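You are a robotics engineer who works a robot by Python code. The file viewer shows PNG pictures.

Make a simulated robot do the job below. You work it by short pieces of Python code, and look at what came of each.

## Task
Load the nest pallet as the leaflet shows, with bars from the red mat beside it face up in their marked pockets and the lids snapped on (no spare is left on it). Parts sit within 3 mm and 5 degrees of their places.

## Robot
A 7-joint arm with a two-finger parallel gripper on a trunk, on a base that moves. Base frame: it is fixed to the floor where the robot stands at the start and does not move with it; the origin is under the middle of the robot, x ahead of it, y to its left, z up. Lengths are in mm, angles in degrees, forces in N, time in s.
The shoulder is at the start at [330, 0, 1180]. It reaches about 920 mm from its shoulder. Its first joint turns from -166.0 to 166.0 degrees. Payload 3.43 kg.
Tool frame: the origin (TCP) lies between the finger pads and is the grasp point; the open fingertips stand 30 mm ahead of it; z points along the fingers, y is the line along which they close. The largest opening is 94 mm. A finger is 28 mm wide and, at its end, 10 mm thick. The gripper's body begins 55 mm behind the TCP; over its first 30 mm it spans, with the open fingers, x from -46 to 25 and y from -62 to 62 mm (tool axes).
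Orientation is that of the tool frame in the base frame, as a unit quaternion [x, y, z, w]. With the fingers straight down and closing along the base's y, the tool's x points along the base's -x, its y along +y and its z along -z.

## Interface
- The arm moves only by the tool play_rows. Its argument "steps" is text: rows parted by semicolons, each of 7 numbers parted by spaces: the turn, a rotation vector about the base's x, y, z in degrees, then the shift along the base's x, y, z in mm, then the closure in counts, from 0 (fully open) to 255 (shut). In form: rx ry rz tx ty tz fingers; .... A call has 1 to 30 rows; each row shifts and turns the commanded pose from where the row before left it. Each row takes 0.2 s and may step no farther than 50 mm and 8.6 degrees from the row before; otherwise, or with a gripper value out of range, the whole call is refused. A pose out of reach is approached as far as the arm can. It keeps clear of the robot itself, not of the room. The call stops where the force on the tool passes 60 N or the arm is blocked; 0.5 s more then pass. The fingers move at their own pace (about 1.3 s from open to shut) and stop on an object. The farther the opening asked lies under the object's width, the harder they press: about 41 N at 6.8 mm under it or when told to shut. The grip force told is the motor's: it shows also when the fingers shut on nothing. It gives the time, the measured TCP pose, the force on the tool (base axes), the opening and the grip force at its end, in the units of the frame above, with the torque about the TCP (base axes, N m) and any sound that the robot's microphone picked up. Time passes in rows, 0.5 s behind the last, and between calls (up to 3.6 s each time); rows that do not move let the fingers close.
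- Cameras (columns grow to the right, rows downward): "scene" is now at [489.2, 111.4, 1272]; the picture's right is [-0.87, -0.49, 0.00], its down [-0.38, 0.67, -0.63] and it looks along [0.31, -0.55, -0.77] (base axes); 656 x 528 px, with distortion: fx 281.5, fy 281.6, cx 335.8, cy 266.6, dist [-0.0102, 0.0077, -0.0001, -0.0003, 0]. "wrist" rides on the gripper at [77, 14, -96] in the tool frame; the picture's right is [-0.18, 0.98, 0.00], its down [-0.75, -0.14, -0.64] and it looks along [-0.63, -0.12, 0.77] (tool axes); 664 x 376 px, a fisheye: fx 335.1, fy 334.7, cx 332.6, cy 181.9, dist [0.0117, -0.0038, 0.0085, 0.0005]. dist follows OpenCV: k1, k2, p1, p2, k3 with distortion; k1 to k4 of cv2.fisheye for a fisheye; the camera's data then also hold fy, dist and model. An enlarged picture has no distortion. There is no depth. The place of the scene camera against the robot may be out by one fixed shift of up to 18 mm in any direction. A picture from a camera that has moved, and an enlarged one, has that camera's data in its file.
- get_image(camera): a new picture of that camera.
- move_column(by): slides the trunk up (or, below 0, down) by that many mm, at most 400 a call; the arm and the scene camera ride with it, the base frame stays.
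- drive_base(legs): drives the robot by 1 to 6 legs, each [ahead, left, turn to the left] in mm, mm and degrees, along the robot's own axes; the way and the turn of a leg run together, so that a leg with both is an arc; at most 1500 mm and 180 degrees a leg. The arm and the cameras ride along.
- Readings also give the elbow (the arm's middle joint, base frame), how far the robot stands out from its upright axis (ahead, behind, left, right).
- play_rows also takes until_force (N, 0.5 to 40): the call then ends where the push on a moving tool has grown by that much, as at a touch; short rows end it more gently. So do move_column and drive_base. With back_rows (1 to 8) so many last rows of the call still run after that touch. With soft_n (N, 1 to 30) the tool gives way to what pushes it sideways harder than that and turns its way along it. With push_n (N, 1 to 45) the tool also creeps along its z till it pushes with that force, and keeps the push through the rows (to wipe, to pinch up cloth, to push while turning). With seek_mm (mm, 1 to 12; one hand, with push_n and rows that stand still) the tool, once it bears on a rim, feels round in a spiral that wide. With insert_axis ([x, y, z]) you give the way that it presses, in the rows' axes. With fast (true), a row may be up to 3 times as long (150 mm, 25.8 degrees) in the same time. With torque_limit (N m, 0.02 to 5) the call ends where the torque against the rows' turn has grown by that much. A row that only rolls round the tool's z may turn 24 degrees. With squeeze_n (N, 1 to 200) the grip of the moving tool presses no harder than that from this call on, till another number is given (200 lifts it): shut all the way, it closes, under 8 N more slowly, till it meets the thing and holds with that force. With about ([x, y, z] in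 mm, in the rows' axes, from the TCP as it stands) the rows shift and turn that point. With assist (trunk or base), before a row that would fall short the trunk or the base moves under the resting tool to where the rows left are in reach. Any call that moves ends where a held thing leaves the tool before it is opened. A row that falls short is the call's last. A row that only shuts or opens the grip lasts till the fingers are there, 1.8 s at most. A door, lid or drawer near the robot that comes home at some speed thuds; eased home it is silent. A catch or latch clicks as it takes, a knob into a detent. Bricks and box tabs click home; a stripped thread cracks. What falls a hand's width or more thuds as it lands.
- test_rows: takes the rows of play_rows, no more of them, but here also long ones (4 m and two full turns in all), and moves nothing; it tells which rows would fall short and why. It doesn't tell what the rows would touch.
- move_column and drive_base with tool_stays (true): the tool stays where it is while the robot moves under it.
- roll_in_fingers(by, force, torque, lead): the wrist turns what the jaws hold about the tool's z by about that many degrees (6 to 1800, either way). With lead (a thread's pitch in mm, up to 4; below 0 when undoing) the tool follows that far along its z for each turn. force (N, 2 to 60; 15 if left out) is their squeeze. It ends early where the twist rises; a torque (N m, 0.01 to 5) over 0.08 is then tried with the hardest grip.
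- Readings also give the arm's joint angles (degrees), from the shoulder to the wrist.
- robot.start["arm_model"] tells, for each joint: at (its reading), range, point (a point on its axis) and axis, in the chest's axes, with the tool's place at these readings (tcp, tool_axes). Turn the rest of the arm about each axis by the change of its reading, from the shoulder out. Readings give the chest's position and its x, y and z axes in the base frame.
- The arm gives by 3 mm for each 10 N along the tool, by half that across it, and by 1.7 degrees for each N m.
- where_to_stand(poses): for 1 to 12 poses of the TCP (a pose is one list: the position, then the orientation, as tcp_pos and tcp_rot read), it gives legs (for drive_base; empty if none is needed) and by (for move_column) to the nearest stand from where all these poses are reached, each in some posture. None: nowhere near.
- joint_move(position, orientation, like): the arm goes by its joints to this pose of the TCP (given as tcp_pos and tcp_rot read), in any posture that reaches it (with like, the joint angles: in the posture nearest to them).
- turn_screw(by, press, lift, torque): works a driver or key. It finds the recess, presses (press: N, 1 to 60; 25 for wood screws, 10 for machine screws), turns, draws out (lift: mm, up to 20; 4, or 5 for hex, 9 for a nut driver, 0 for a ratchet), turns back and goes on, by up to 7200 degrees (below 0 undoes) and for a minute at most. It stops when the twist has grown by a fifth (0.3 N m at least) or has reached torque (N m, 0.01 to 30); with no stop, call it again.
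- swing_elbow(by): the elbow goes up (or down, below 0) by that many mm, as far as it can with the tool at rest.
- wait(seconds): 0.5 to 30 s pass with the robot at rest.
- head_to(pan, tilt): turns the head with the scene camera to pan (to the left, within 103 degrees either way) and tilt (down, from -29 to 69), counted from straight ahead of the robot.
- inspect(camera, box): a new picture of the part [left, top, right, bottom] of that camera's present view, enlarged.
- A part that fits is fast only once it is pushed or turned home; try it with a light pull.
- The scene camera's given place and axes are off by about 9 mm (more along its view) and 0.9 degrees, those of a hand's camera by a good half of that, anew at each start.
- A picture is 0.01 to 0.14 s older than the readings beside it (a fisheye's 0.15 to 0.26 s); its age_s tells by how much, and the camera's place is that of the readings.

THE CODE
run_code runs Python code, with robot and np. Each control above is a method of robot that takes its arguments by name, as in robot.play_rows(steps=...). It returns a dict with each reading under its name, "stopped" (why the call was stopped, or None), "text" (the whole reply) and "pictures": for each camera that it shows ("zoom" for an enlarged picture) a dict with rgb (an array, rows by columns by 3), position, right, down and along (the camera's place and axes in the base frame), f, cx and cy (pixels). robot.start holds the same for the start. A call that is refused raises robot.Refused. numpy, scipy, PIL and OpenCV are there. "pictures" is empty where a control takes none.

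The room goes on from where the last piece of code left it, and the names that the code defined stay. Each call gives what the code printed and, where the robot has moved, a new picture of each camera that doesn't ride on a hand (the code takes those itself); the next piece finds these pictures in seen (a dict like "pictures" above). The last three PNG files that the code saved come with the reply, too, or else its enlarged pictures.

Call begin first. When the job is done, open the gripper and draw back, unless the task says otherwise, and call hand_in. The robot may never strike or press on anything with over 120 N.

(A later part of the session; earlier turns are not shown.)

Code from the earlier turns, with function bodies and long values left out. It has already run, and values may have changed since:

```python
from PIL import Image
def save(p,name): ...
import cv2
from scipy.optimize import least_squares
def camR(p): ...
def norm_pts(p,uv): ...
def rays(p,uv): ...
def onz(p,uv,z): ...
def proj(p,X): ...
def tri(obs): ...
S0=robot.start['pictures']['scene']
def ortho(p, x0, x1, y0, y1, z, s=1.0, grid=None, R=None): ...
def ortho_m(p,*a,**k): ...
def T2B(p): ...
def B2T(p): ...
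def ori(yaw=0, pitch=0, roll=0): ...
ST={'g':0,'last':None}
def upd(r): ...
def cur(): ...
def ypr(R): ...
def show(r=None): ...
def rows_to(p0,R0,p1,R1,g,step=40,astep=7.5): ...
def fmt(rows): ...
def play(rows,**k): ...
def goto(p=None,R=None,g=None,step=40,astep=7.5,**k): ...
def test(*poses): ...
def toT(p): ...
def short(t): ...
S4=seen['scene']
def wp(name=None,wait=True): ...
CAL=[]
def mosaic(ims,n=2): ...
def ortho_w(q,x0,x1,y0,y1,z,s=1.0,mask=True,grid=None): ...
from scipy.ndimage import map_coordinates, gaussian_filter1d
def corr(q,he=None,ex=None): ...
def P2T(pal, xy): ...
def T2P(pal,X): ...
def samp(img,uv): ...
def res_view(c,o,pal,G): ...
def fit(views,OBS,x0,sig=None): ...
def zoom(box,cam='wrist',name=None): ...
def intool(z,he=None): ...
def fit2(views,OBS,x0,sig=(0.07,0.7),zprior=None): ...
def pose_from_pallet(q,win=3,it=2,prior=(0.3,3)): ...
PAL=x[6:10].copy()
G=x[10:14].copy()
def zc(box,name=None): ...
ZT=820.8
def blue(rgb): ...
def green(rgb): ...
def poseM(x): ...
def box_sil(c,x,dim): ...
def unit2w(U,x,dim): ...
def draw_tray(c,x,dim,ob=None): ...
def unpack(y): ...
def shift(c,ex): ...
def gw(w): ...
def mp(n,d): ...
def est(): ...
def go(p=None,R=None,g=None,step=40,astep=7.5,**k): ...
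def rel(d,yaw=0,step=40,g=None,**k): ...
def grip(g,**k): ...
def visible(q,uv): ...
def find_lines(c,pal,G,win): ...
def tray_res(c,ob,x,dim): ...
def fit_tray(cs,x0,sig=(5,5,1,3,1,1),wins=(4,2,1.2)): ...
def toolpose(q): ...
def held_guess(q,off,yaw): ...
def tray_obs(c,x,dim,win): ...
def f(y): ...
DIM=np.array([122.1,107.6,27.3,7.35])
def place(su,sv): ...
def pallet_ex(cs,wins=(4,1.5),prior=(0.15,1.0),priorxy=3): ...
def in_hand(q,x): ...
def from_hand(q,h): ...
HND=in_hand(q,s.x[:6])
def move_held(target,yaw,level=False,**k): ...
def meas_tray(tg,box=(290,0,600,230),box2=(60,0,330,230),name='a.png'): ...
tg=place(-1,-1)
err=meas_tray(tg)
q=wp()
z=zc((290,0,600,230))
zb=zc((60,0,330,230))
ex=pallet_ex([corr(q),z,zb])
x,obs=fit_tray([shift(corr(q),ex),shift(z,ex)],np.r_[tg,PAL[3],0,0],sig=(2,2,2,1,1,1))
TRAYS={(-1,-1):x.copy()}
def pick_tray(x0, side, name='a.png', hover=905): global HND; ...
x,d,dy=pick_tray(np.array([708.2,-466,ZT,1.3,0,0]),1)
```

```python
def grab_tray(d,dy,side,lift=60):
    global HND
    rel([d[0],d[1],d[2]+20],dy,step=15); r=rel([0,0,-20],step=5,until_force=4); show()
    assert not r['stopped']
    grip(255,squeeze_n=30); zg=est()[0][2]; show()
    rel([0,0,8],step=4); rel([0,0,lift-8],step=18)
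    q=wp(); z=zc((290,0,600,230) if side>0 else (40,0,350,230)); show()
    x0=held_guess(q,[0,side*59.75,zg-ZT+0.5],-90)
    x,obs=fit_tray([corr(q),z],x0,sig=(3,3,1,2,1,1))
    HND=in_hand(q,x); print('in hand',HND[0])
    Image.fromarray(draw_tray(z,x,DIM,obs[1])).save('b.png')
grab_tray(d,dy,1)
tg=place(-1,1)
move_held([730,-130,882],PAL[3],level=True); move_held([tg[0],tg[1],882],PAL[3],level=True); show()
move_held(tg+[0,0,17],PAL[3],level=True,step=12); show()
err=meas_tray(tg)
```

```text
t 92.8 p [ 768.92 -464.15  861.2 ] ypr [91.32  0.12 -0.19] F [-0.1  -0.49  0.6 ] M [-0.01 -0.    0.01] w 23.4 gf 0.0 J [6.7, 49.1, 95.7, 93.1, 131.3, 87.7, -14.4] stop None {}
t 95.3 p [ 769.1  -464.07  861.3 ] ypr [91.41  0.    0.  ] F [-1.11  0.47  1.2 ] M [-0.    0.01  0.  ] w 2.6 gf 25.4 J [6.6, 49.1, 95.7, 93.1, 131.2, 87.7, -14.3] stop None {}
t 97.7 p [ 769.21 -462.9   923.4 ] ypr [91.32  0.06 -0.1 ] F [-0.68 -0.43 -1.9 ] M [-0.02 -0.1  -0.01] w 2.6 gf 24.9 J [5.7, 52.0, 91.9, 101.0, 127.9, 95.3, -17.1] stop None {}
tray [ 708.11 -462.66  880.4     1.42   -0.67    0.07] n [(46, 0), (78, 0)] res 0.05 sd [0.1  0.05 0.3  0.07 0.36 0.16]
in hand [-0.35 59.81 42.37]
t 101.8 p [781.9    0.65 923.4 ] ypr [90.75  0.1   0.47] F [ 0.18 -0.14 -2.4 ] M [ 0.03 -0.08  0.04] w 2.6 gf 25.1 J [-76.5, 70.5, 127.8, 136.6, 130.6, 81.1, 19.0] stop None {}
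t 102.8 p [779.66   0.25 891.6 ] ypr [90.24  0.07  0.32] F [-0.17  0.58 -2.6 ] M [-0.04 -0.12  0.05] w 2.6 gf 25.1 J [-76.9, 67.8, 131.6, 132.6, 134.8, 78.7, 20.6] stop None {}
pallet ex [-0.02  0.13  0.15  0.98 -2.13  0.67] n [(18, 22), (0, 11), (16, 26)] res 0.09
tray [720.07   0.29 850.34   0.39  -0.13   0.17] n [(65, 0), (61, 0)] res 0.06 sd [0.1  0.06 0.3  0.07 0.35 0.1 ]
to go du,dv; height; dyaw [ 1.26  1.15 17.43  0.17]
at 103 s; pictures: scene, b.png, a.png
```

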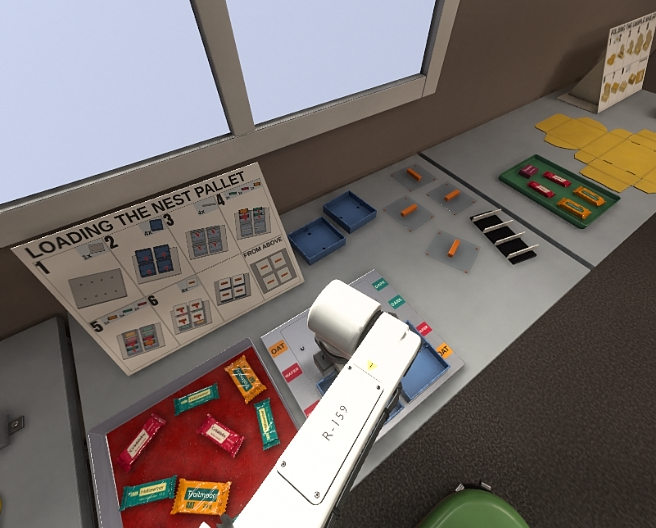

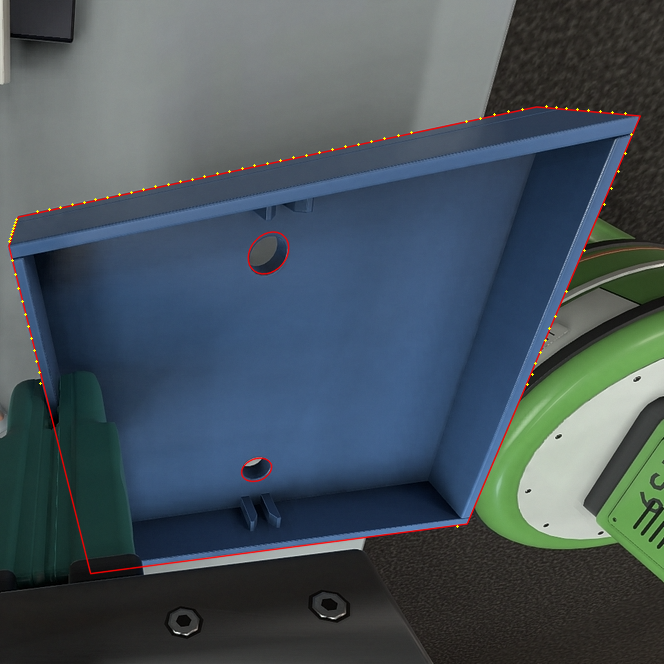

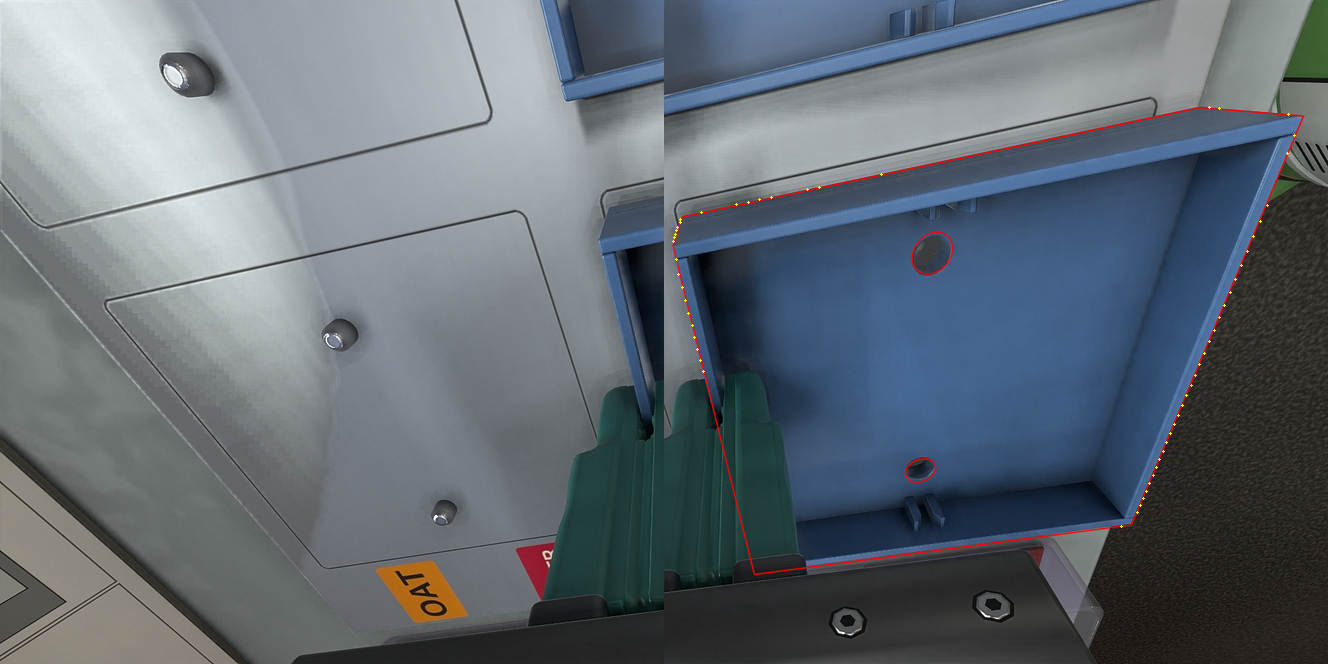

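```python
def seat_tray(tg,err,key,side):
    bx=((290,0,600,230),(60,0,330,230)) if side>0 else ((40,0,350,230),(320,0,590,230))
    rel([err[0],err[1],-(err[2]-11)],err[3],step=3,until_force=4)
    err=meas_tray(tg,*bx)
    rel([err[0],err[1],-1],step=2)
    r=rel([0,0,-(err[2]+1)],step=2,until_force=5); show()
    err=meas_tray(tg,*bx)
    if err[2]>3.2 or abs(err[:2]).max()>1.8: print('NOT SEATED'); return
    rel([err[0]*.5,err[1]*.5,-(err[2]-0.3)],step=1); upd(robot.wait(seconds=0.5)); show()
    grip(gw(13)); rel([0,0,35],step=12); show()
    q=wp(); z=zc(bx[0]); zb=zc(bx[1]); ex=pallet_ex([corr(q),z,zb])
    x,obs=fit_tray([shift(corr(q),ex),shift(z,ex)],np.r_[tg,PAL[3],0,0],sig=(2,2,2,1,1,1)); print(tg)
    Image.fromarray(draw_tray(shift(z,ex),x,DIM,obs[1])).save('a.png'); TRAYS[key]=x
seat_tray(tg,err,(-1,1),1)
```

```text
pallet ex [-0.03  0.07 -0.03  0.74 -1.16  0.86] n [(18, 22), (0, 11), (16, 26)] res 0.08
tray [721.38   1.44 843.37   0.42  -0.02   0.16] n [(64, 0), (58, 0)] res 0.05 sd [0.1  0.07 0.29 0.08 0.36 0.11]
to go du,dv; height; dyaw [-0.05 -0.   10.46  0.14]
STOPPED: stopped in row 6: the force on the tool changed by as much as was asked; the commanded pose now lies on the row's line, as far along as the tool got
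t 107.2 p [782.65   2.11 875.2 ] ypr [90.24  0.07  0.32] F [-0.13  0.05 -2.5 ] M [-0.01 -0.1  -0.02] w 2.6 gf 25.2 J [-76.5, 66.8, 132.9, 130.1, 136.0, 77.1, 21.2] stop stopped in row 6: the force on the tool changed by as much as was asked; the commanded pose now lies on the row's line, as far along as the tool got {}
pallet ex [-0.08  0.15  0.11  0.97 -0.6   0.31] n [(18, 23), (0, 11), (16, 26)] res 0.08
tray [722.02   1.51 834.43   0.18  -0.21   0.14] n [(66, 0), (56, 0)] res 0.13 sd [0.12 0.08 0.32 0.11 0.36 0.15]
to go du,dv; height; dyaw [-0.69 -0.07  1.53  0.37]
t 108.6 p [781.08   1.69 876.3 ] ypr [90.24  0.07  0.32] F [ 1.77 -0.71  1.  ] M [-0.07 -0.14  0.01] w 2.6 gf 24.8 J [-76.6, 66.8, 133.1, 130.2, 136.1, 77.1, 21.1] stop None {}
t 110.4 p [779.74   1.95 909.2 ] ypr [90.39 -0.09  0.35] F [-0.18 -0.09 -0.1 ] M [ 0.02 -0.04 -0.01] w 12.4 gf 0.0 J [-76.8, 69.8, 130.1, 135.0, 132.9, 79.5, 19.6] stop None {}
pallet ex [-0.05  0.08  0.15  0.39 -1.22 -0.03] n [(16, 21), (0, 11), (16, 26)] res 0.1
tray [720.81   1.14 834.13   0.73   0.59  -0.51] n [(86, 0), (86, 0)] res 0.14 sd [0.05 0.08 0.1  0.07 0.14 0.1 ]
[721.33   1.44 832.91]
at 111 s; pictures: scene, a.png
```

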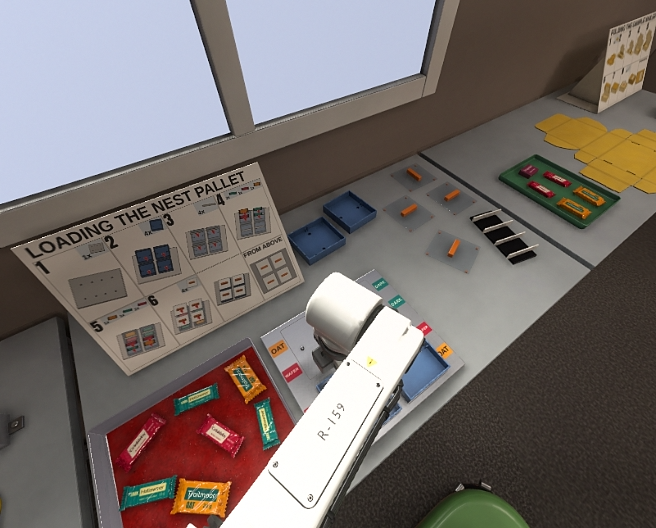

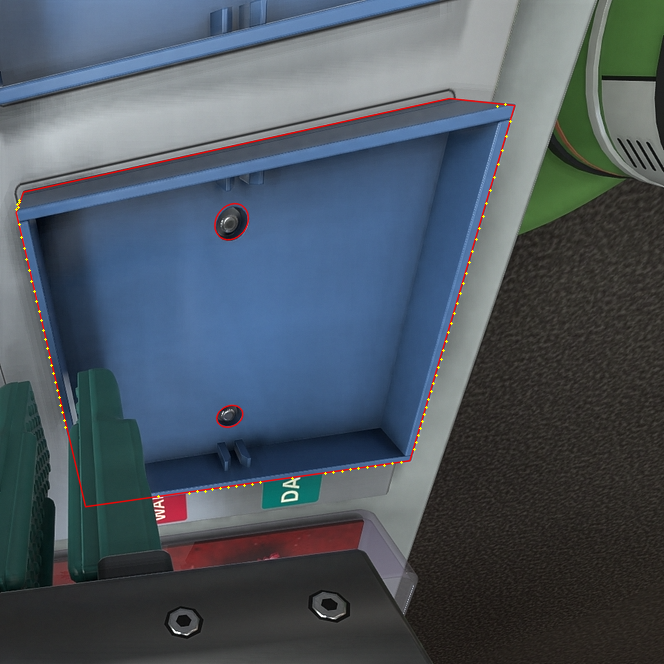

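```python
print(test(([830,-50,960],ori(90)),([900,-200,980],ori(20)),([990,-230,980],ori(0,5))))
go([830,-50,960],ori(90)); go([900,-200,980],ori(20)); go([990,-230,980],ori(0,5),g=0); q=wp('a.png'); show()
c=corr(q); Image.fromarray(ortho_w(c,950,1250,-450,50,ZT+27,2,grid=50)).save('b.png')
```

```text
every row is in reach
t 116.1 p [ 988.42 -230.51  980.1 ] ypr [-0.17  5.04 -0.08] F [0.59 0.39 0.6 ] M [-0.01 -0.    0.03] w 94.1 gf 0.1 J [-22.5, 79.5, 104.8, 94.8, 97.1, 77.8, 105.9] stop None {}
at 116 s; pictures: scene, a.png, b.png
```

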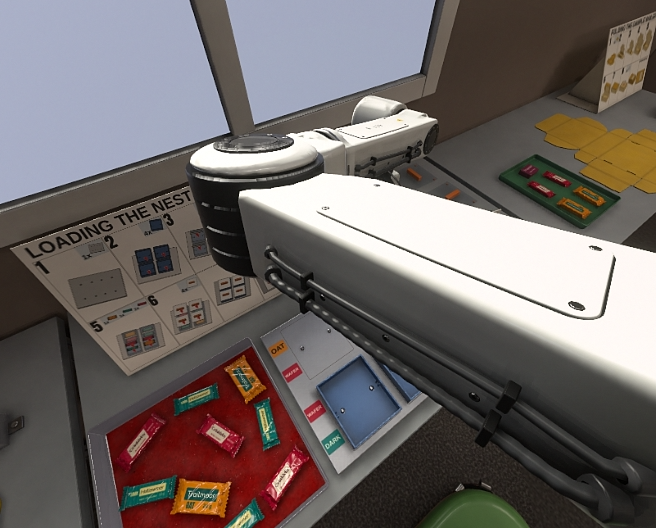

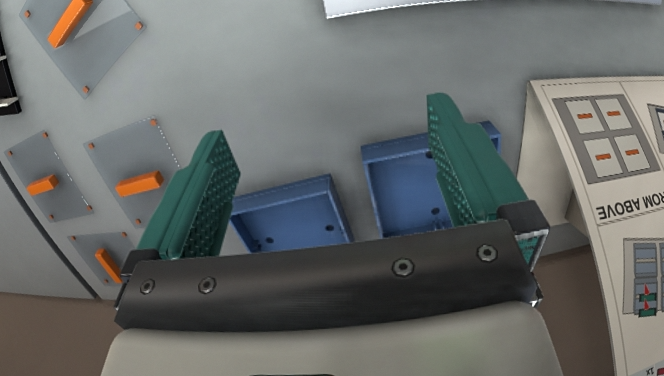

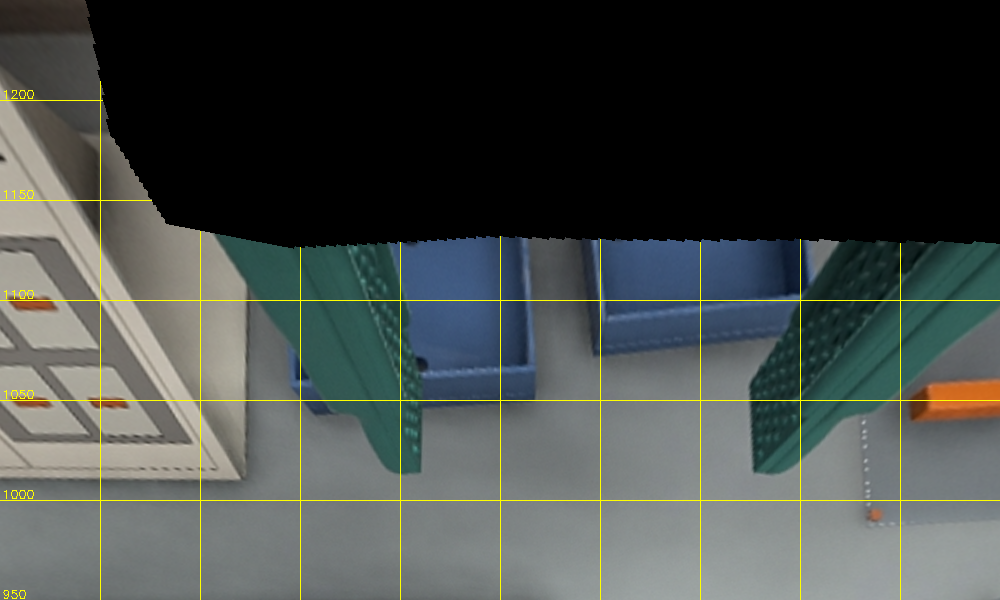

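```python
print(onz(c,[(528,81),(519,188)],ZT))
print(test(([1118,-216,930],ori(2.5)),([1118,-216,862],ori(2.5)),([1118,-216,925],ori(2.5)),([900,-200,925],ori(2.5))))
print(test(([1000,-280,930],ori(96)),([1096,-299,930],ori(96)),([1096,-299,862],ori(96))))
```

```text
[[1021.49  -55.78  820.8 ]
 [1142.78  -52.09  820.8 ]]
every row is in reach
would fall short: row 7 (row 7: the arm is stretched; short by 12.0 mm and 0.0 degrees; the last pose is in reach with the trunk moved by -50.0 mm; with assist the robot looks for a place from which the rows are in reach)
at 116 s; pictures: scene
```

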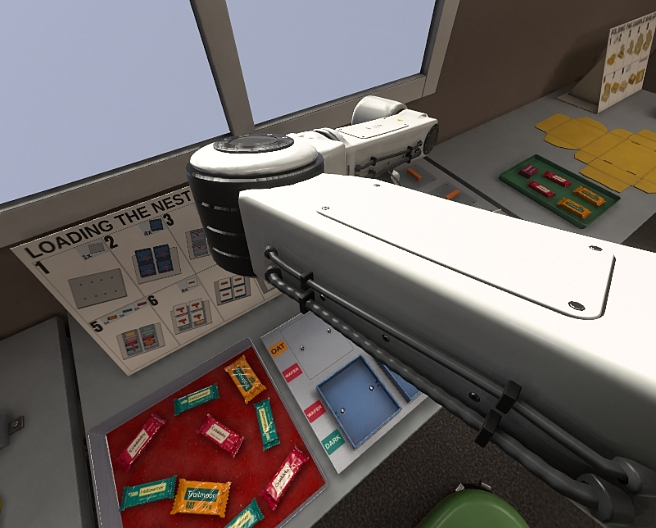

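```python
for a,b in [((431,28),(434,95)),((418,96),(419,152)),((421,9),(423,73))]:
    X,e=tri([(S0,a),(S4,b)]); print(B2T(X),np.round(e,1))
print(onz(c,[(570,250),(100,298)],ZT))
upd(robot.move_column(by=-60,tool_stays=True)); show(); print(B2T(ST['last']['elbow']))
print(test(([1000,-280,930],ori(96)),([1096,-299,930],ori(96)),([1096,-299,862],ori(96)),([1096,-299,925],ori(96)),([810,-130,925],ori(90)),([810,-130,875],ori(90))))
```

```text
[1235.75 -681.17 1039.44] [5.3 5.3]
[1287.69 -749.67  796.68] [4.3 4.3]
[1290.12 -674.08 1082.68] [5.2 5.2]
[[1271.93   57.26  820.8 ]
 [1275.15 -702.31  820.8 ]]
t 117.7 p [ 990.15 -229.03  979.5 ] ypr [-0.17  5.04 -0.08] F [-0.14 -0.4   0.7 ] M [-0.01  0.    0.  ] w 94.1 gf 0.0 J [-23.6, 84.1, 100.4, 98.5, 92.6, 81.9, 104.7] stop None {}
[ 830.43   57.68 1247.7 ]
every row is in reach
at 118 s; pictures: scene
```

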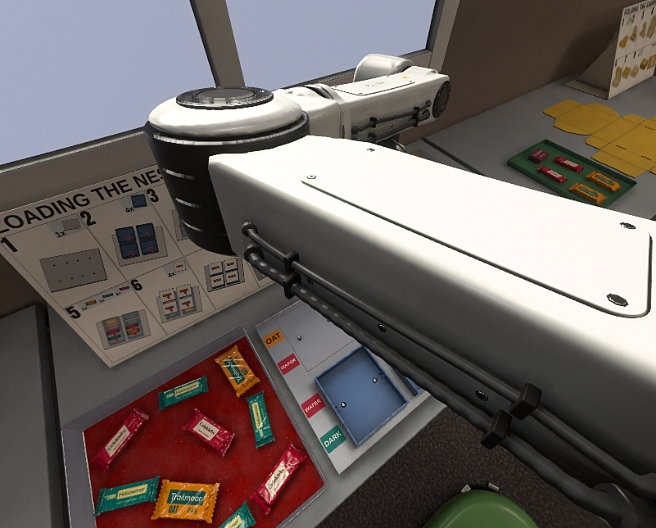

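```python
x0=np.array([1116,-156.5,ZT,-87,0,0])
x0,_=fit_tray([c],x0,sig=(5,5,0.3,3,0.1,0.1),wins=(6,3,2))
go([1100,-216,940],ori(2.5),g=gw(24))
x,d,dy=pick_tray(x0,1); print(d,dy); show()
```

```text
tray [1114.14 -153.5   822.03  -86.49   -0.03    0.  ] n [(64, 0)] res 0.17 sd [0.15 0.1  0.28 0.11 0.1  0.1 ]
tray [1115.48 -152.76  820.69  -86.16    0.32   -0.37] n [(103, 0), (151, 0)] res 0.12 sd [0.03 0.04 0.1  0.04 0.14 0.09]
[  1.26   1.14 -41.1 ] 0.23532902319716742
t 121.1 p [1117.78 -212.93  904.1 ] ypr [3.5 0.  0. ] F [-0.53  0.41  0.6 ] M [ 0.02 -0.02  0.01] w 24.9 gf 0.1 J [-9.3, 77.5, 101.7, 58.3, 94.7, 73.5, 125.3] stop None {}
at 121 s; pictures: scene, a.png
```

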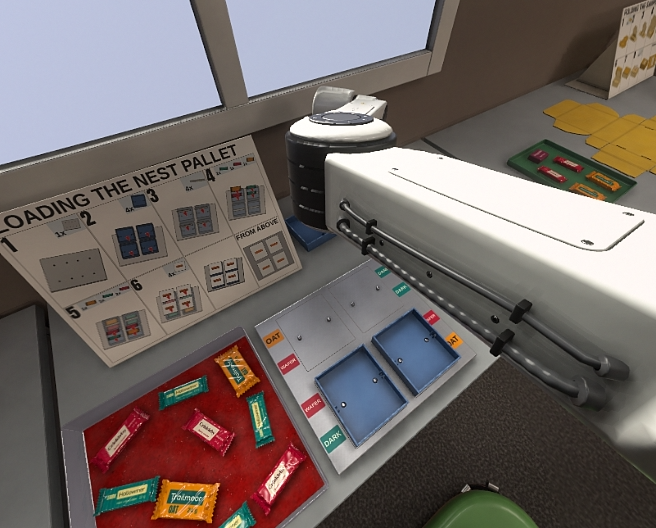

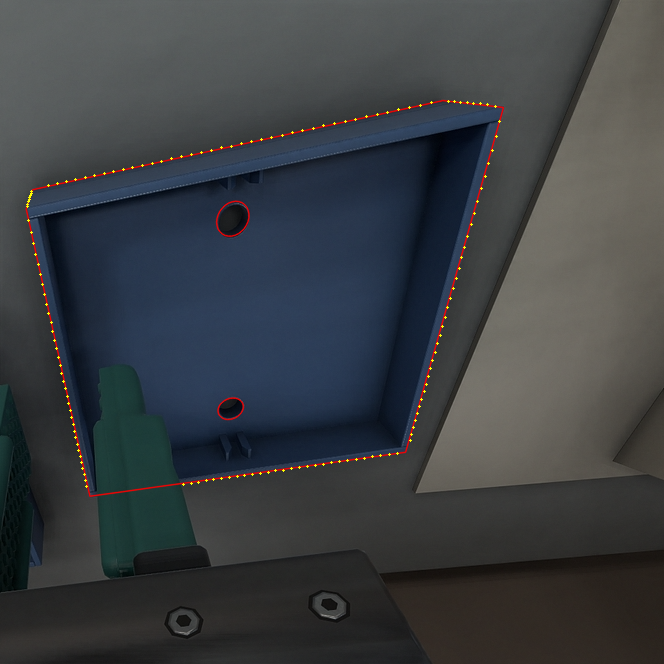

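```python
grab_tray(d,dy,1)
p,R=est(); print(test(([930,-210,p[2]],R),([930,-180,p[2]],ori(90.5)),([929,3,p[2]],ori(90.5)),([929,3,874],ori(90.5))))
go([930,-210,p[2]],R,step=30); go([930,-180,p[2]],ori(90.5)); show()
tg=place(1,1)
move_held([tg[0],tg[1],882],PAL[3],level=True); show()
move_held(tg+[0,0,17],PAL[3],level=True,step=12); show()
err=meas_tray(tg)
```

```text
t 123.3 p [1119.52 -213.32  863.4 ] ypr [3.5 0.  0. ] F [ 0.18 -0.14  0.  ] M [-0.01  0.03  0.01] w 24.9 gf 0.1 J [-5.8, 73.9, 102.4, 50.3, 95.0, 70.3, 129.2] stop None {}
t 124.8 p [1119.47 -213.68  863.3 ] ypr [ 3.5   0.11 -0.02] F [-0.82 -0.61  1.4 ] M [ 0.04  0.06 -0.02] w 2.4 gf 32.8 J [-5.6, 73.8, 102.3, 50.0, 94.9, 70.4, 129.4] stop None {}
t 127.3 p [1120.58 -211.6   923.3 ] ypr [ 3.5  -0.22  0.04] F [ 0.    0.22 -2.  ] M [-0.1   0.02 -0.02] w 2.4 gf 25.0 J [-10.2, 79.3, 101.5, 60.3, 94.0, 74.7, 124.5] stop None {}
tray [1117.83 -152.96  878.43  -86.34    0.06    0.26] n [(64, 0), (92, 0)] res 0.07 sd [0.05 0.11 0.32 0.08 0.4  0.11]
in hand [ 0.04 59.83 43.44]
every row is in reach
t 131.9 p [ 931.28 -178.94  922.5 ] ypr [90.75 -0.28  0.23] F [0.59 0.39 0.  ] M [-0.02 -0.09  0.01] w 2.4 gf 24.6 J [-37.0, 70.5, 102.7, 114.5, 112.9, 87.4, 8.8] stop None {}
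t 133.7 p [929.19   2.17 926.2 ] ypr [90.49  0.1   0.06] F [-0.39  0.59 -1.5 ] M [-0.02 -0.08 -0.02] w 2.4 gf 24.4 J [-60.8, 75.2, 106.8, 118.3, 111.0, 82.6, 28.3] stop None {}
t 134.7 p [929.28   4.54 890.9 ] ypr [89.98  0.22 -0.13] F [ 0.95  0.56 -1.3 ] M [ 0.02 -0.09 -0.01] w 2.4 gf 25.0 J [-60.8, 71.8, 109.7, 115.3, 115.1, 80.8, 30.2] stop None {}
pallet ex [-0.01  0.   -0.02  0.01 -1.04  0.14] n [(0, 0), (0, 18), (0, 0)] res 0.01
tray [869.91   2.47 849.46  -0.02  -1.12  -0.07] n [(37, 0), (66, 0)] res 0.05 sd [0.11 0.11 0.46 0.08 0.43 0.28]
to go du,dv; height; dyaw [-1.19  0.41 16.56  0.58]
at 135 s; pictures: scene, b.png, a.png
```

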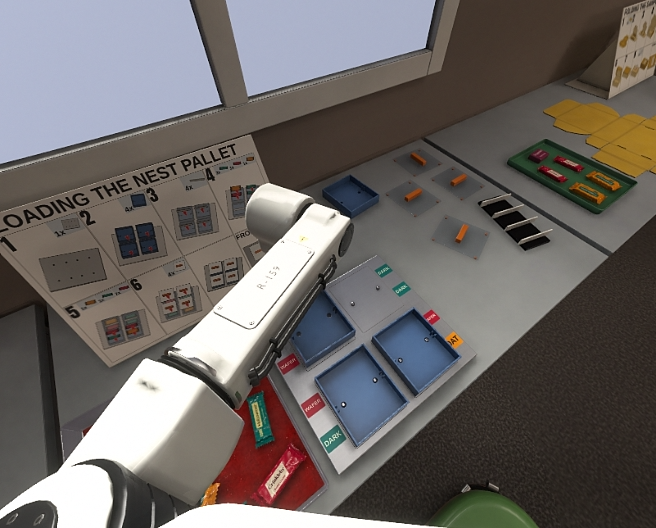

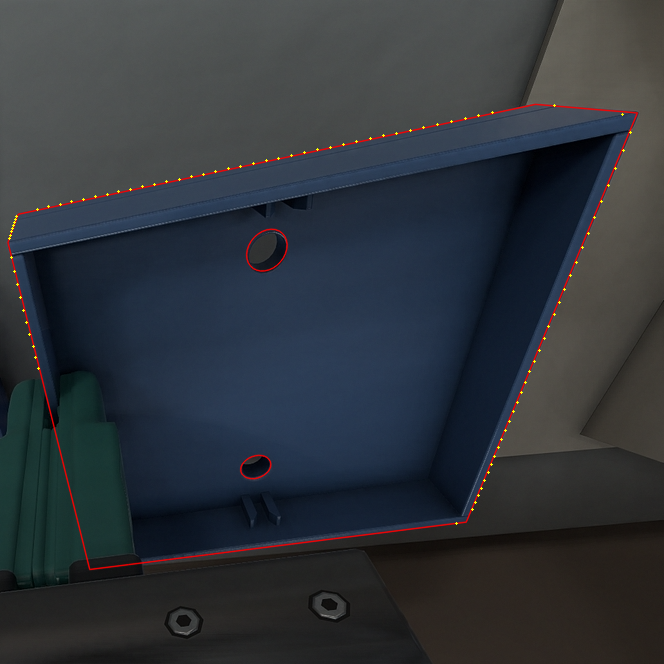

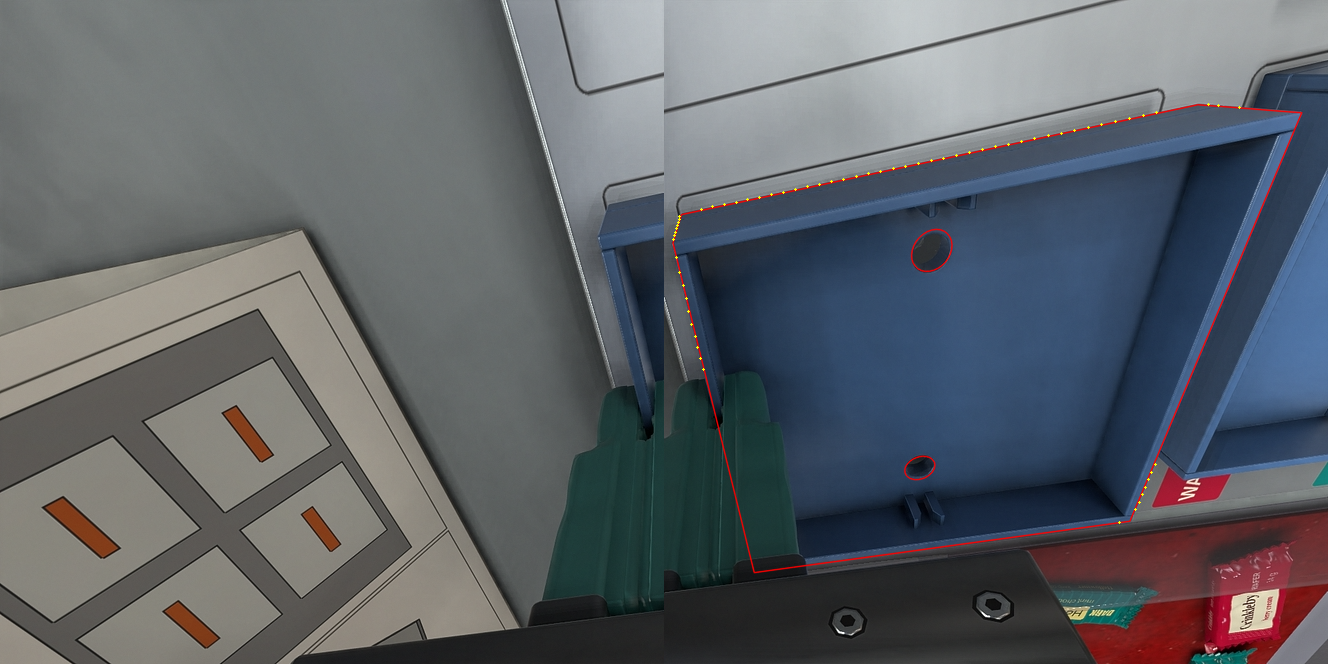

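```python
err=meas_tray(tg,box2=(240,0,570,30))
```

```text
pallet ex [-0.    0.02 -0.01 -1.14 -1.04  0.37] n [(0, 0), (0, 18), (3, 22)] res 0.01
tray [868.71   2.5  849.7    0.    -1.1   -0.05] n [(36, 0), (66, 0)] res 0.04 sd [0.12 0.11 0.46 0.09 0.44 0.28]
to go du,dv; height; dyaw [ 0.01  0.38 16.79  0.56]
at 136 s; pictures: scene, a.png
```

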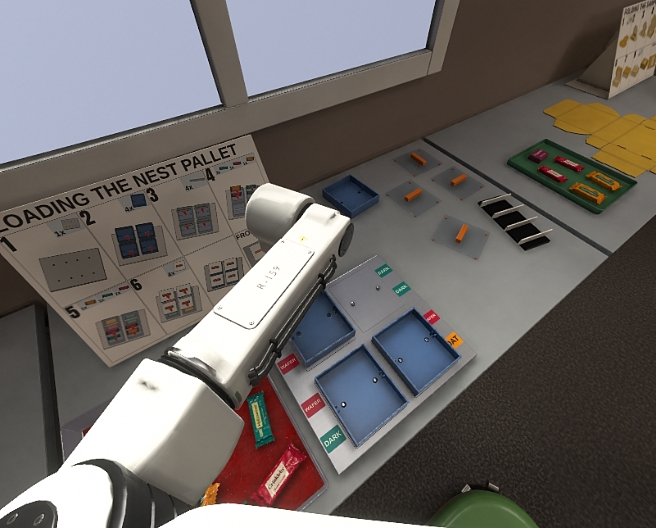

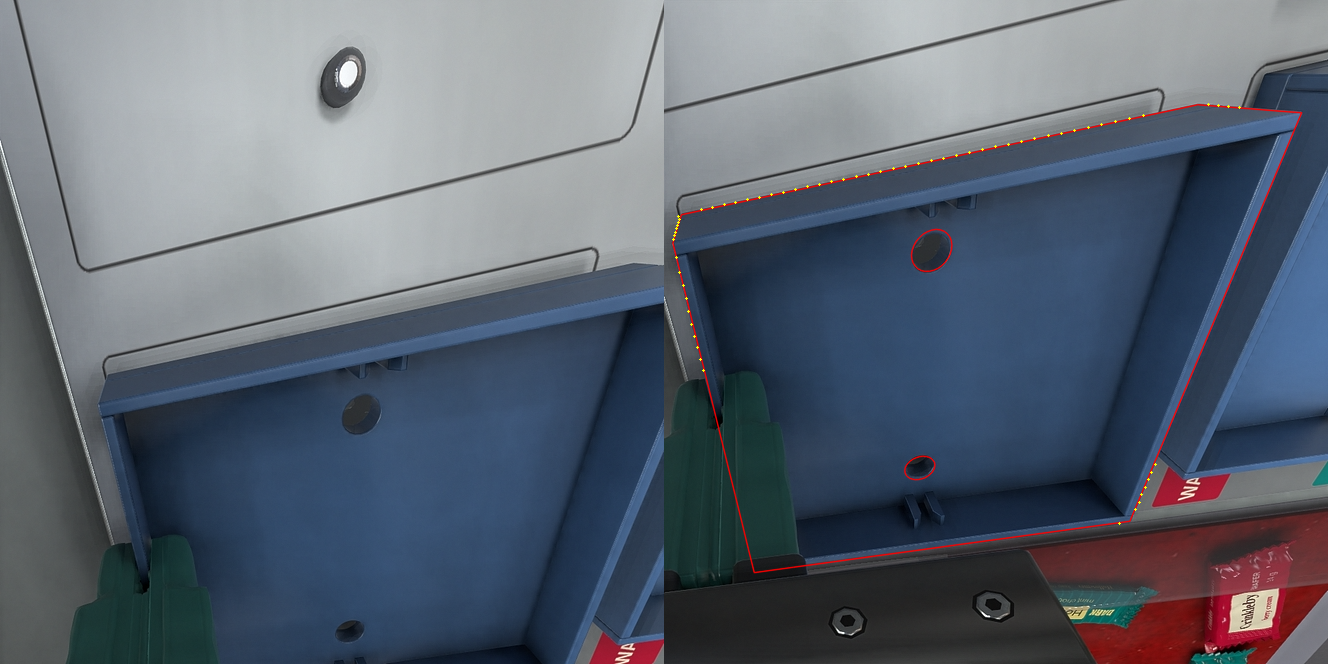

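```python
def seat_tray(tg,err,key,bx):
    rel([err[0],err[1],-(err[2]-11)],err[3],step=3,until_force=4)
    err=meas_tray(tg,*bx)
    rel([err[0],err[1],-1],step=2)
    r=rel([0,0,-(err[2]+1)],step=2,until_force=5); show()
    err=meas_tray(tg,*bx)
    if err[2]>3.2 or abs(err[:2]).max()>1.8: print('NOT SEATED'); return
    rel([err[0]*.5,err[1]*.5,-max(err[2]-0.3,0.5)],step=1); upd(robot.wait(seconds=0.5)); show()
    grip(gw(13)); rel([0,0,35],step=12); show()
    q=wp(); z=zc(bx[0]); zb=zc(bx[1]); ex=pallet_ex([corr(q),z,zb])
    x,obs=fit_tray([shift(corr(q),ex),shift(z,ex)],np.r_[tg,PAL[3],0,0],sig=(2,2,2,1,1,1)); print(tg)
    Image.fromarray(draw_tray(shift(z,ex),x,DIM,obs[1])).save('a.png'); TRAYS[key]=x
seat_tray(tg,err,(1,1),((290,0,600,230),(240,0,570,30)))
```

```text
pallet ex [ 0.    0.03 -0.13 -1.16 -1.19  0.92] n [(0, 0), (0, 19), (3, 22)] res 0.01
tray [868.04   1.84 843.7    0.55  -1.04  -0.12] n [(35, 0), (61, 0)] res 0.06 sd [0.11 0.11 0.43 0.08 0.4  0.32]
to go du,dv; height; dyaw [ 0.68  1.04 10.79  0.01]
STOPPED: stopped in row 6: the force on the tool changed by as much as was asked; the commanded pose now lies on the row's line, as far along as the tool got
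t 139.4 p [930.48   4.34 876.4 ] ypr [90.4   0.16 -0.04] F [ 0.44 -0.23 -1.6 ] M [ 0.05 -0.02  0.03] w 2.4 gf 24.8 J [-60.6, 70.7, 111.1, 113.6, 116.5, 79.6, 30.2] stop stopped in row 6: the force on the tool changed by as much as was asked; the commanded pose now lies on the row's line, as far along as the tool got {}
pallet ex [-0.01  0.   -0.02 -0.25 -1.59 -0.06] n [(0, 0), (0, 18), (2, 21)] res 0.01
tray [868.76   3.02 834.14   0.61  -0.25  -0.01] n [(38, 0), (65, 0)] res 0.06 sd [0.1  0.11 0.39 0.08 0.36 0.31]
to go du,dv; height; dyaw [-0.04 -0.14  1.24 -0.05]
t 140.7 p [930.71   4.33 876.2 ] ypr [90.4   0.16 -0.04] F [-0.32 -0.26  0.8 ] M [0.13 0.03 0.05] w 2.4 gf 25.1 J [-60.5, 70.7, 111.1, 113.6, 116.5, 79.6, 30.3] stop None {}
t 142.6 p [928.23   5.59 910.1 ] ypr [90.4   0.16 -0.04] F [ 0.36 -0.05  0.6 ] M [-0.03 -0.01  0.02] w 12.4 gf 0.1 J [-61.1, 73.6, 108.2, 117.0, 113.1, 81.9, 29.1] stop None {}
pallet ex [ 0.01 -0.02  0.02 -0.9  -0.73 -0.42] n [(0, 0), (0, 20), (5, 22)] res 0.01
tray [868.81   3.12 833.77   0.69   0.11  -0.36] n [(86, 0), (117, 0)] res 0.12 sd [0.04 0.04 0.1  0.04 0.14 0.08]
[868.72   2.88 832.91]
at 143 s; pictures: scene, a.png
```

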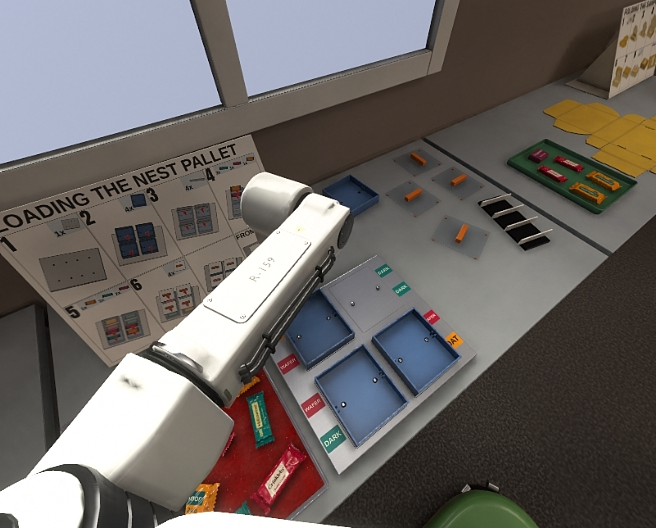

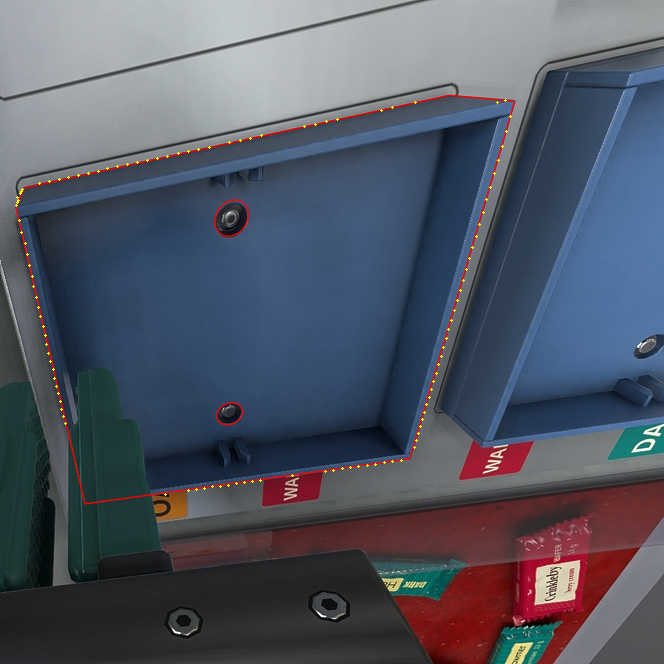

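```python
def chroma(c):
    if 'chroma' not in c:
        f=cv2.GaussianBlur(c['rgb'].astype(np.float32),(0,0),0.6); c['chroma']=f.max(2)-f.min(2)
    return c['chroma']
LAB=[np.array([cu-13.0,cu+13.0,cv-17.7,cv+17.7]) for cv in (143.3,-143.3) for cu in (105,43,-43,-105)]
def find_labels(c,win):
    ch=chroma(c); out=[]; offs=np.arange(-win-1,win+1.01,0.15); al=np.arange(-2,2.01,0.5)
    for li,L in enumerate(LAB):
        for e in range(4):
            ax=e//2; sgn=1 if e%2 else -1; lo,hi=L[2*(1-ax)],L[2*(1-ax)+1]
            for t in np.linspace(lo+5,hi-5,4):
                O,A=np.meshgrid(offs,al,indexing='ij'); xy=np.zeros((O.size,2)); xy[:,ax]=L[e]+sgn*O.ravel(); xy[:,1-ax]=t+A.ravel()
                uv=proj(c,P2T(PAL,xy))
                if not visible(c,uv).all(): continue
                pr=samp(ch,uv).reshape(O.shape).mean(1); d=-gaussian_filter1d(pr,2.5,order=1,mode='nearest'); i=6+np.argmax(d[6:-6])
                if i in (6,len(d)-7): continue
                a,b=pr[max(i-9,0)],pr[min(i+9,len(pr)-1)]
                if a<60 or b>0.4*a: continue
                col=np.array([samp(c['rgb'][...,k].astype(float),uv[max(i-9,0)*len(al):][:len(al)]).mean() for k in range(3)])
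                if col[2]>col[1]+15 and col[2]>col[0]: continue   # blue tray
                sub=0.5*(d[i-1]-d[i+1])/(d[i-1]-2*d[i]+d[i+1]); p=np.zeros(2); p[ax]=L[e]+sgn*(offs[i]+0.15*sub); p[1-ax]=t
                out.append((li,e,*proj(c,P2T(PAL,p))[0]))
    return np.array(out).reshape(-1,4)
def lab_res(c,o):
    xy=T2P(PAL,onz(c,o[:,2:4],PAL[2])); e=o[:,1].astype(int)
    return xy[np.arange(len(o)),e//2]-np.array(LAB)[o[:,0].astype(int),e]
CC=[]
for q in CAL:
    c=corr(q); c.pop('bm',None); CC.append(shift(c,pallet_ex([c],wins=(3,1.5))))
for it in range(2):
    A=[];Rr=[]
    for c in CC:
        o=find_labels(c,3.5 if it==0 else 1.5)
        if len(o): A.append(o); Rr.append(lab_res(c,o))
    A=np.concatenate(A); Rr=np.concatenate(Rr)
    for li in range(8):
        for e in range(4):
            m=(A[:,0]==li)&(A[:,1]==e)
            if m.sum()>1: LAB[li][e]+=np.median(Rr[m])
print(np.array(LAB))
```

```text
pallet ex [-0.03  0.04  0.05  0.09  0.97 -0.77] n [(28, 42)] res 0.03
pallet ex [ 0.07  0.04 -0.06  1.71  0.71  1.31] n [(32, 48)] res 0.04
pallet ex [ 0.08 -0.08  0.   -1.27  0.26  0.3 ] n [(49, 37)] res 0.04
pallet ex [ 0.02  0.04  0.08  0.91  1.31 -0.2 ] n [(37, 44)] res 0.03
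pallet ex [-0.14  0.09  0.02 -0.28 -0.27 -0.57] n [(49, 41)] res 0.03
pallet ex [-0.09 -0.06 -0.04 -0.33 -0.37 -0.5 ] n [(45, 32)] res 0.03
pallet ex [ 0.03 -0.06  0.03 -0.53 -1.84 -0.12] n [(46, 43)] res 0.04
pallet ex [-0.13 -0.04  0.02 -0.08 -0.65  0.22] n [(46, 38)] res 0.03
pallet ex [-0.04  0.06 -0.12  1.33  0.65 -0.86] n [(49, 41)] res 0.03
pallet ex [ 0.14 -0.03  0.02  0.5  -0.63  0.3 ] n [(34, 21)] res 0.03
pallet ex [-0.05 -0.05 -0.07 -0.94  0.19  0.66] n [(34, 15)] res 0.02
[[  91.12  116.76  125.64  161.36]
 [  30.4    56.04  125.57  161.28]
 [ -56.13  -30.48  125.64  161.23]
 [-116.82  -91.52  125.68  161.14]
 [  91.66  116.47 -161.07 -125.97]
 [  30.58   55.91 -161.26 -125.75]
 [ -56.12  -30.45 -161.32 -125.57]
 [-117.04  -91.08 -161.37 -125.49]]
at 143 s; pictures: none, as the robot has not moved
```

```python
LAB=[np.array([cu-12.82,cu+12.82,cv-17.85,cv+17.85]) for cv in (143.42,-143.42) for cu in (103.98,43.27,-43.27,-103.98)]
def pallet_ex(cs,wins=(4,1.5),prior=(0.15,1.0),priorxy=3,ex0=None,pyaw=0.4):
    ex=np.zeros(6) if ex0 is None else np.array(ex0,float)
    for c in cs: chroma(c); visible(c,np.zeros((1,2)))
    for win in wins:
        os_=[find_lines(shift(c,ex),PAL,G,win) for c in cs]; ls=[find_labels(shift(c,ex),win) for c in cs]
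        s=least_squares(lambda e:np.concatenate([res_view(shift(c,e),o,PAL,G)/0.15 for c,o in zip(cs,os_) if len(o)]+[lab_res(shift(c,e),o)/0.2 for c,o in zip(cs,ls) if len(o)]+[e/np.array([prior[0]]*2+[pyaw,priorxy,priorxy,prior[1]])]),ex,loss='soft_l1'); ex=s.x
    print('pallet ex',ex,'lines',[(int((o[:,0]==0).sum()),int((o[:,0]==1).sum())) for o in os_],'labels',[len(o) for o in ls],'res',round(np.median(abs(s.fun))*.15,2),'sd',np.sqrt(np.diag(np.linalg.inv(s.jac.T@s.jac)))[2:])
    return ex
go([930,-130,930],ori(92)); go([1020,-280,930],ori(96))
x,d,dy=pick_tray(np.array([1156,-293,ZT,6,0,0]),-1); print(d,dy); show()
```

```text
tray [1156.15 -297.7   821.58    6.19   -0.58   -0.31] n [(128, 0), (140, 0)] res 0.11 sd [0.04 0.03 0.08 0.04 0.12 0.08]
[  0.91  -4.68 -41.38] 0.2520069793385318
t 147.5 p [1096.41 -300.34  903.2 ] ypr [95.86  0.    0.  ] F [ 0.03 -0.54 -0.5 ] M [-0.03  0.03  0.01] w 23.2 gf 0.0 J [-0.3, 73.0, 92.0, 54.6, 102.9, 78.7, 28.0] stop None {}
at 147 s; pictures: scene, a.png
```

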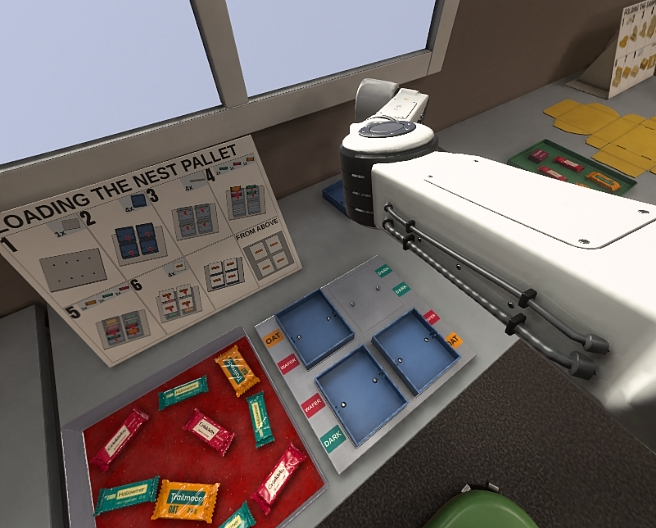

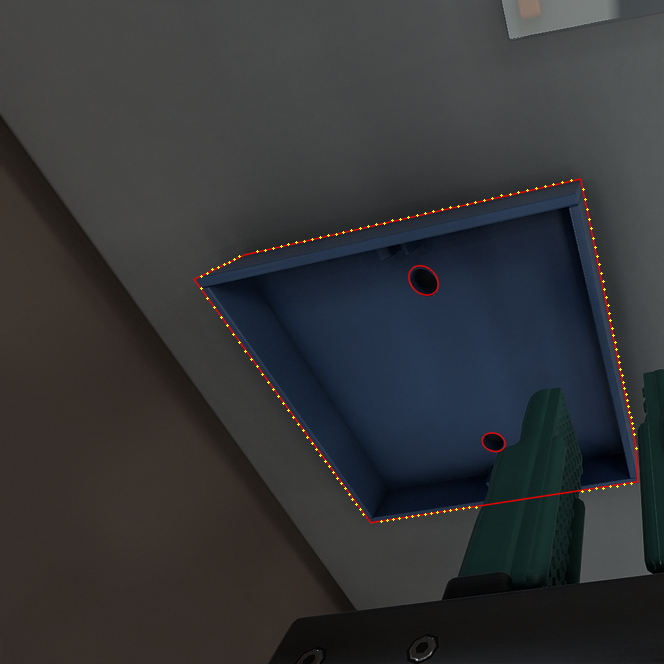

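```python
grab_tray(d,dy,-1)
p,R=est(); print(test(([900,-240,p[2]],ori(92)),([810,-129,p[2]],ori(90.5)),([810,-129,874],ori(90.5))))
go([900,-240,p[2]],ori(92),step=30); show()
tg=place(1,-1)
move_held([tg[0],tg[1],882],PAL[3],level=True); show()
move_held(tg+[0,0,17],PAL[3],level=True,step=12); show()
bx=((40,0,350,230),(200,0,560,30))
err=meas_tray(tg,*bx)
```

```text
t 149.4 p [1096.95 -304.51  863.1 ] ypr [96.28 -0.04  0.25] F [-0.41 -0.53  0.  ] M [-0.01  0.03 -0.01] w 23.2 gf 0.0 J [4.7, 70.2, 92.6, 44.8, 102.5, 74.5, 31.7] stop None {}
t 151.3 p [1097.18 -304.29  863.  ] ypr [96.18 -0.04  0.25] F [ 1.56 -0.48  1.7 ] M [ 0.01 -0.05 -0.02] w 2.6 gf 24.8 J [4.7, 70.2, 92.6, 44.6, 102.5, 74.4, 31.9] stop None {}
t 153.6 p [1098.16 -304.49  922.  ] ypr [96.34  0.25  0.04] F [ 0.41  0.3  -0.4 ] M [-0.02  0.08  0.02] w 2.6 gf 25.0 J [-0.6, 74.6, 91.7, 56.1, 101.8, 79.9, 26.7] stop None {}
tray [1156.56 -295.57  880.51    6.45    0.19   -0.52] n [(94, 0), (94, 0)] res 0.06 sd [0.18 0.1  0.54 0.11 0.58 0.11]
in hand [  0.05 -59.97  43.51]
every row is in reach
t 155.6 p [ 900.4 -241.2  922.4] ypr [92.14  0.1   0.06] F [ 0.04 -0.31 -1.5 ] M [-0.01  0.13  0.03] w 2.6 gf 24.9 J [-30.3, 68.2, 102.4, 116.1, 114.9, 89.0, -0.8] stop None {}
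t 157.1 p [ 808.39 -131.13  925.7 ] ypr [90.08 -0.55 -0.21] F [ 0.03 -0.76 -0.8 ] M [ 0.02  0.09 -0.01] w 2.6 gf 25.3 J [-52.2, 70.6, 114.5, 138.7, 121.0, 90.1, -1.2] stop None {}
t 158.1 p [ 812.81 -129.03  892.3 ] ypr [90.65 -0.03  0.25] F [-0.75  0.64 -1.1 ] M [-0.01  0.12  0.01] w 2.6 gf 25.2 J [-53.3, 67.5, 118.5, 134.8, 125.4, 87.5, 1.2] stop None {}
pallet ex [ 0.01  0.14  0.01  1.01 -0.58  0.12] lines [(6, 10), (4, 11), (4, 14)] labels [13, 24, 37] res 0.06 sd [0.02 0.25 0.41 0.09]
tray [ 871.56 -128.01  849.55    0.65    0.32    0.07] n [(90, 0), (74, 0)] res 0.09 sd [0.17 0.08 0.49 0.1  0.52 0.12]
to go du,dv; height; dyaw [-1.56 -0.61 16.64 -0.09]
at 159 s; pictures: scene, b.png, a.png
```

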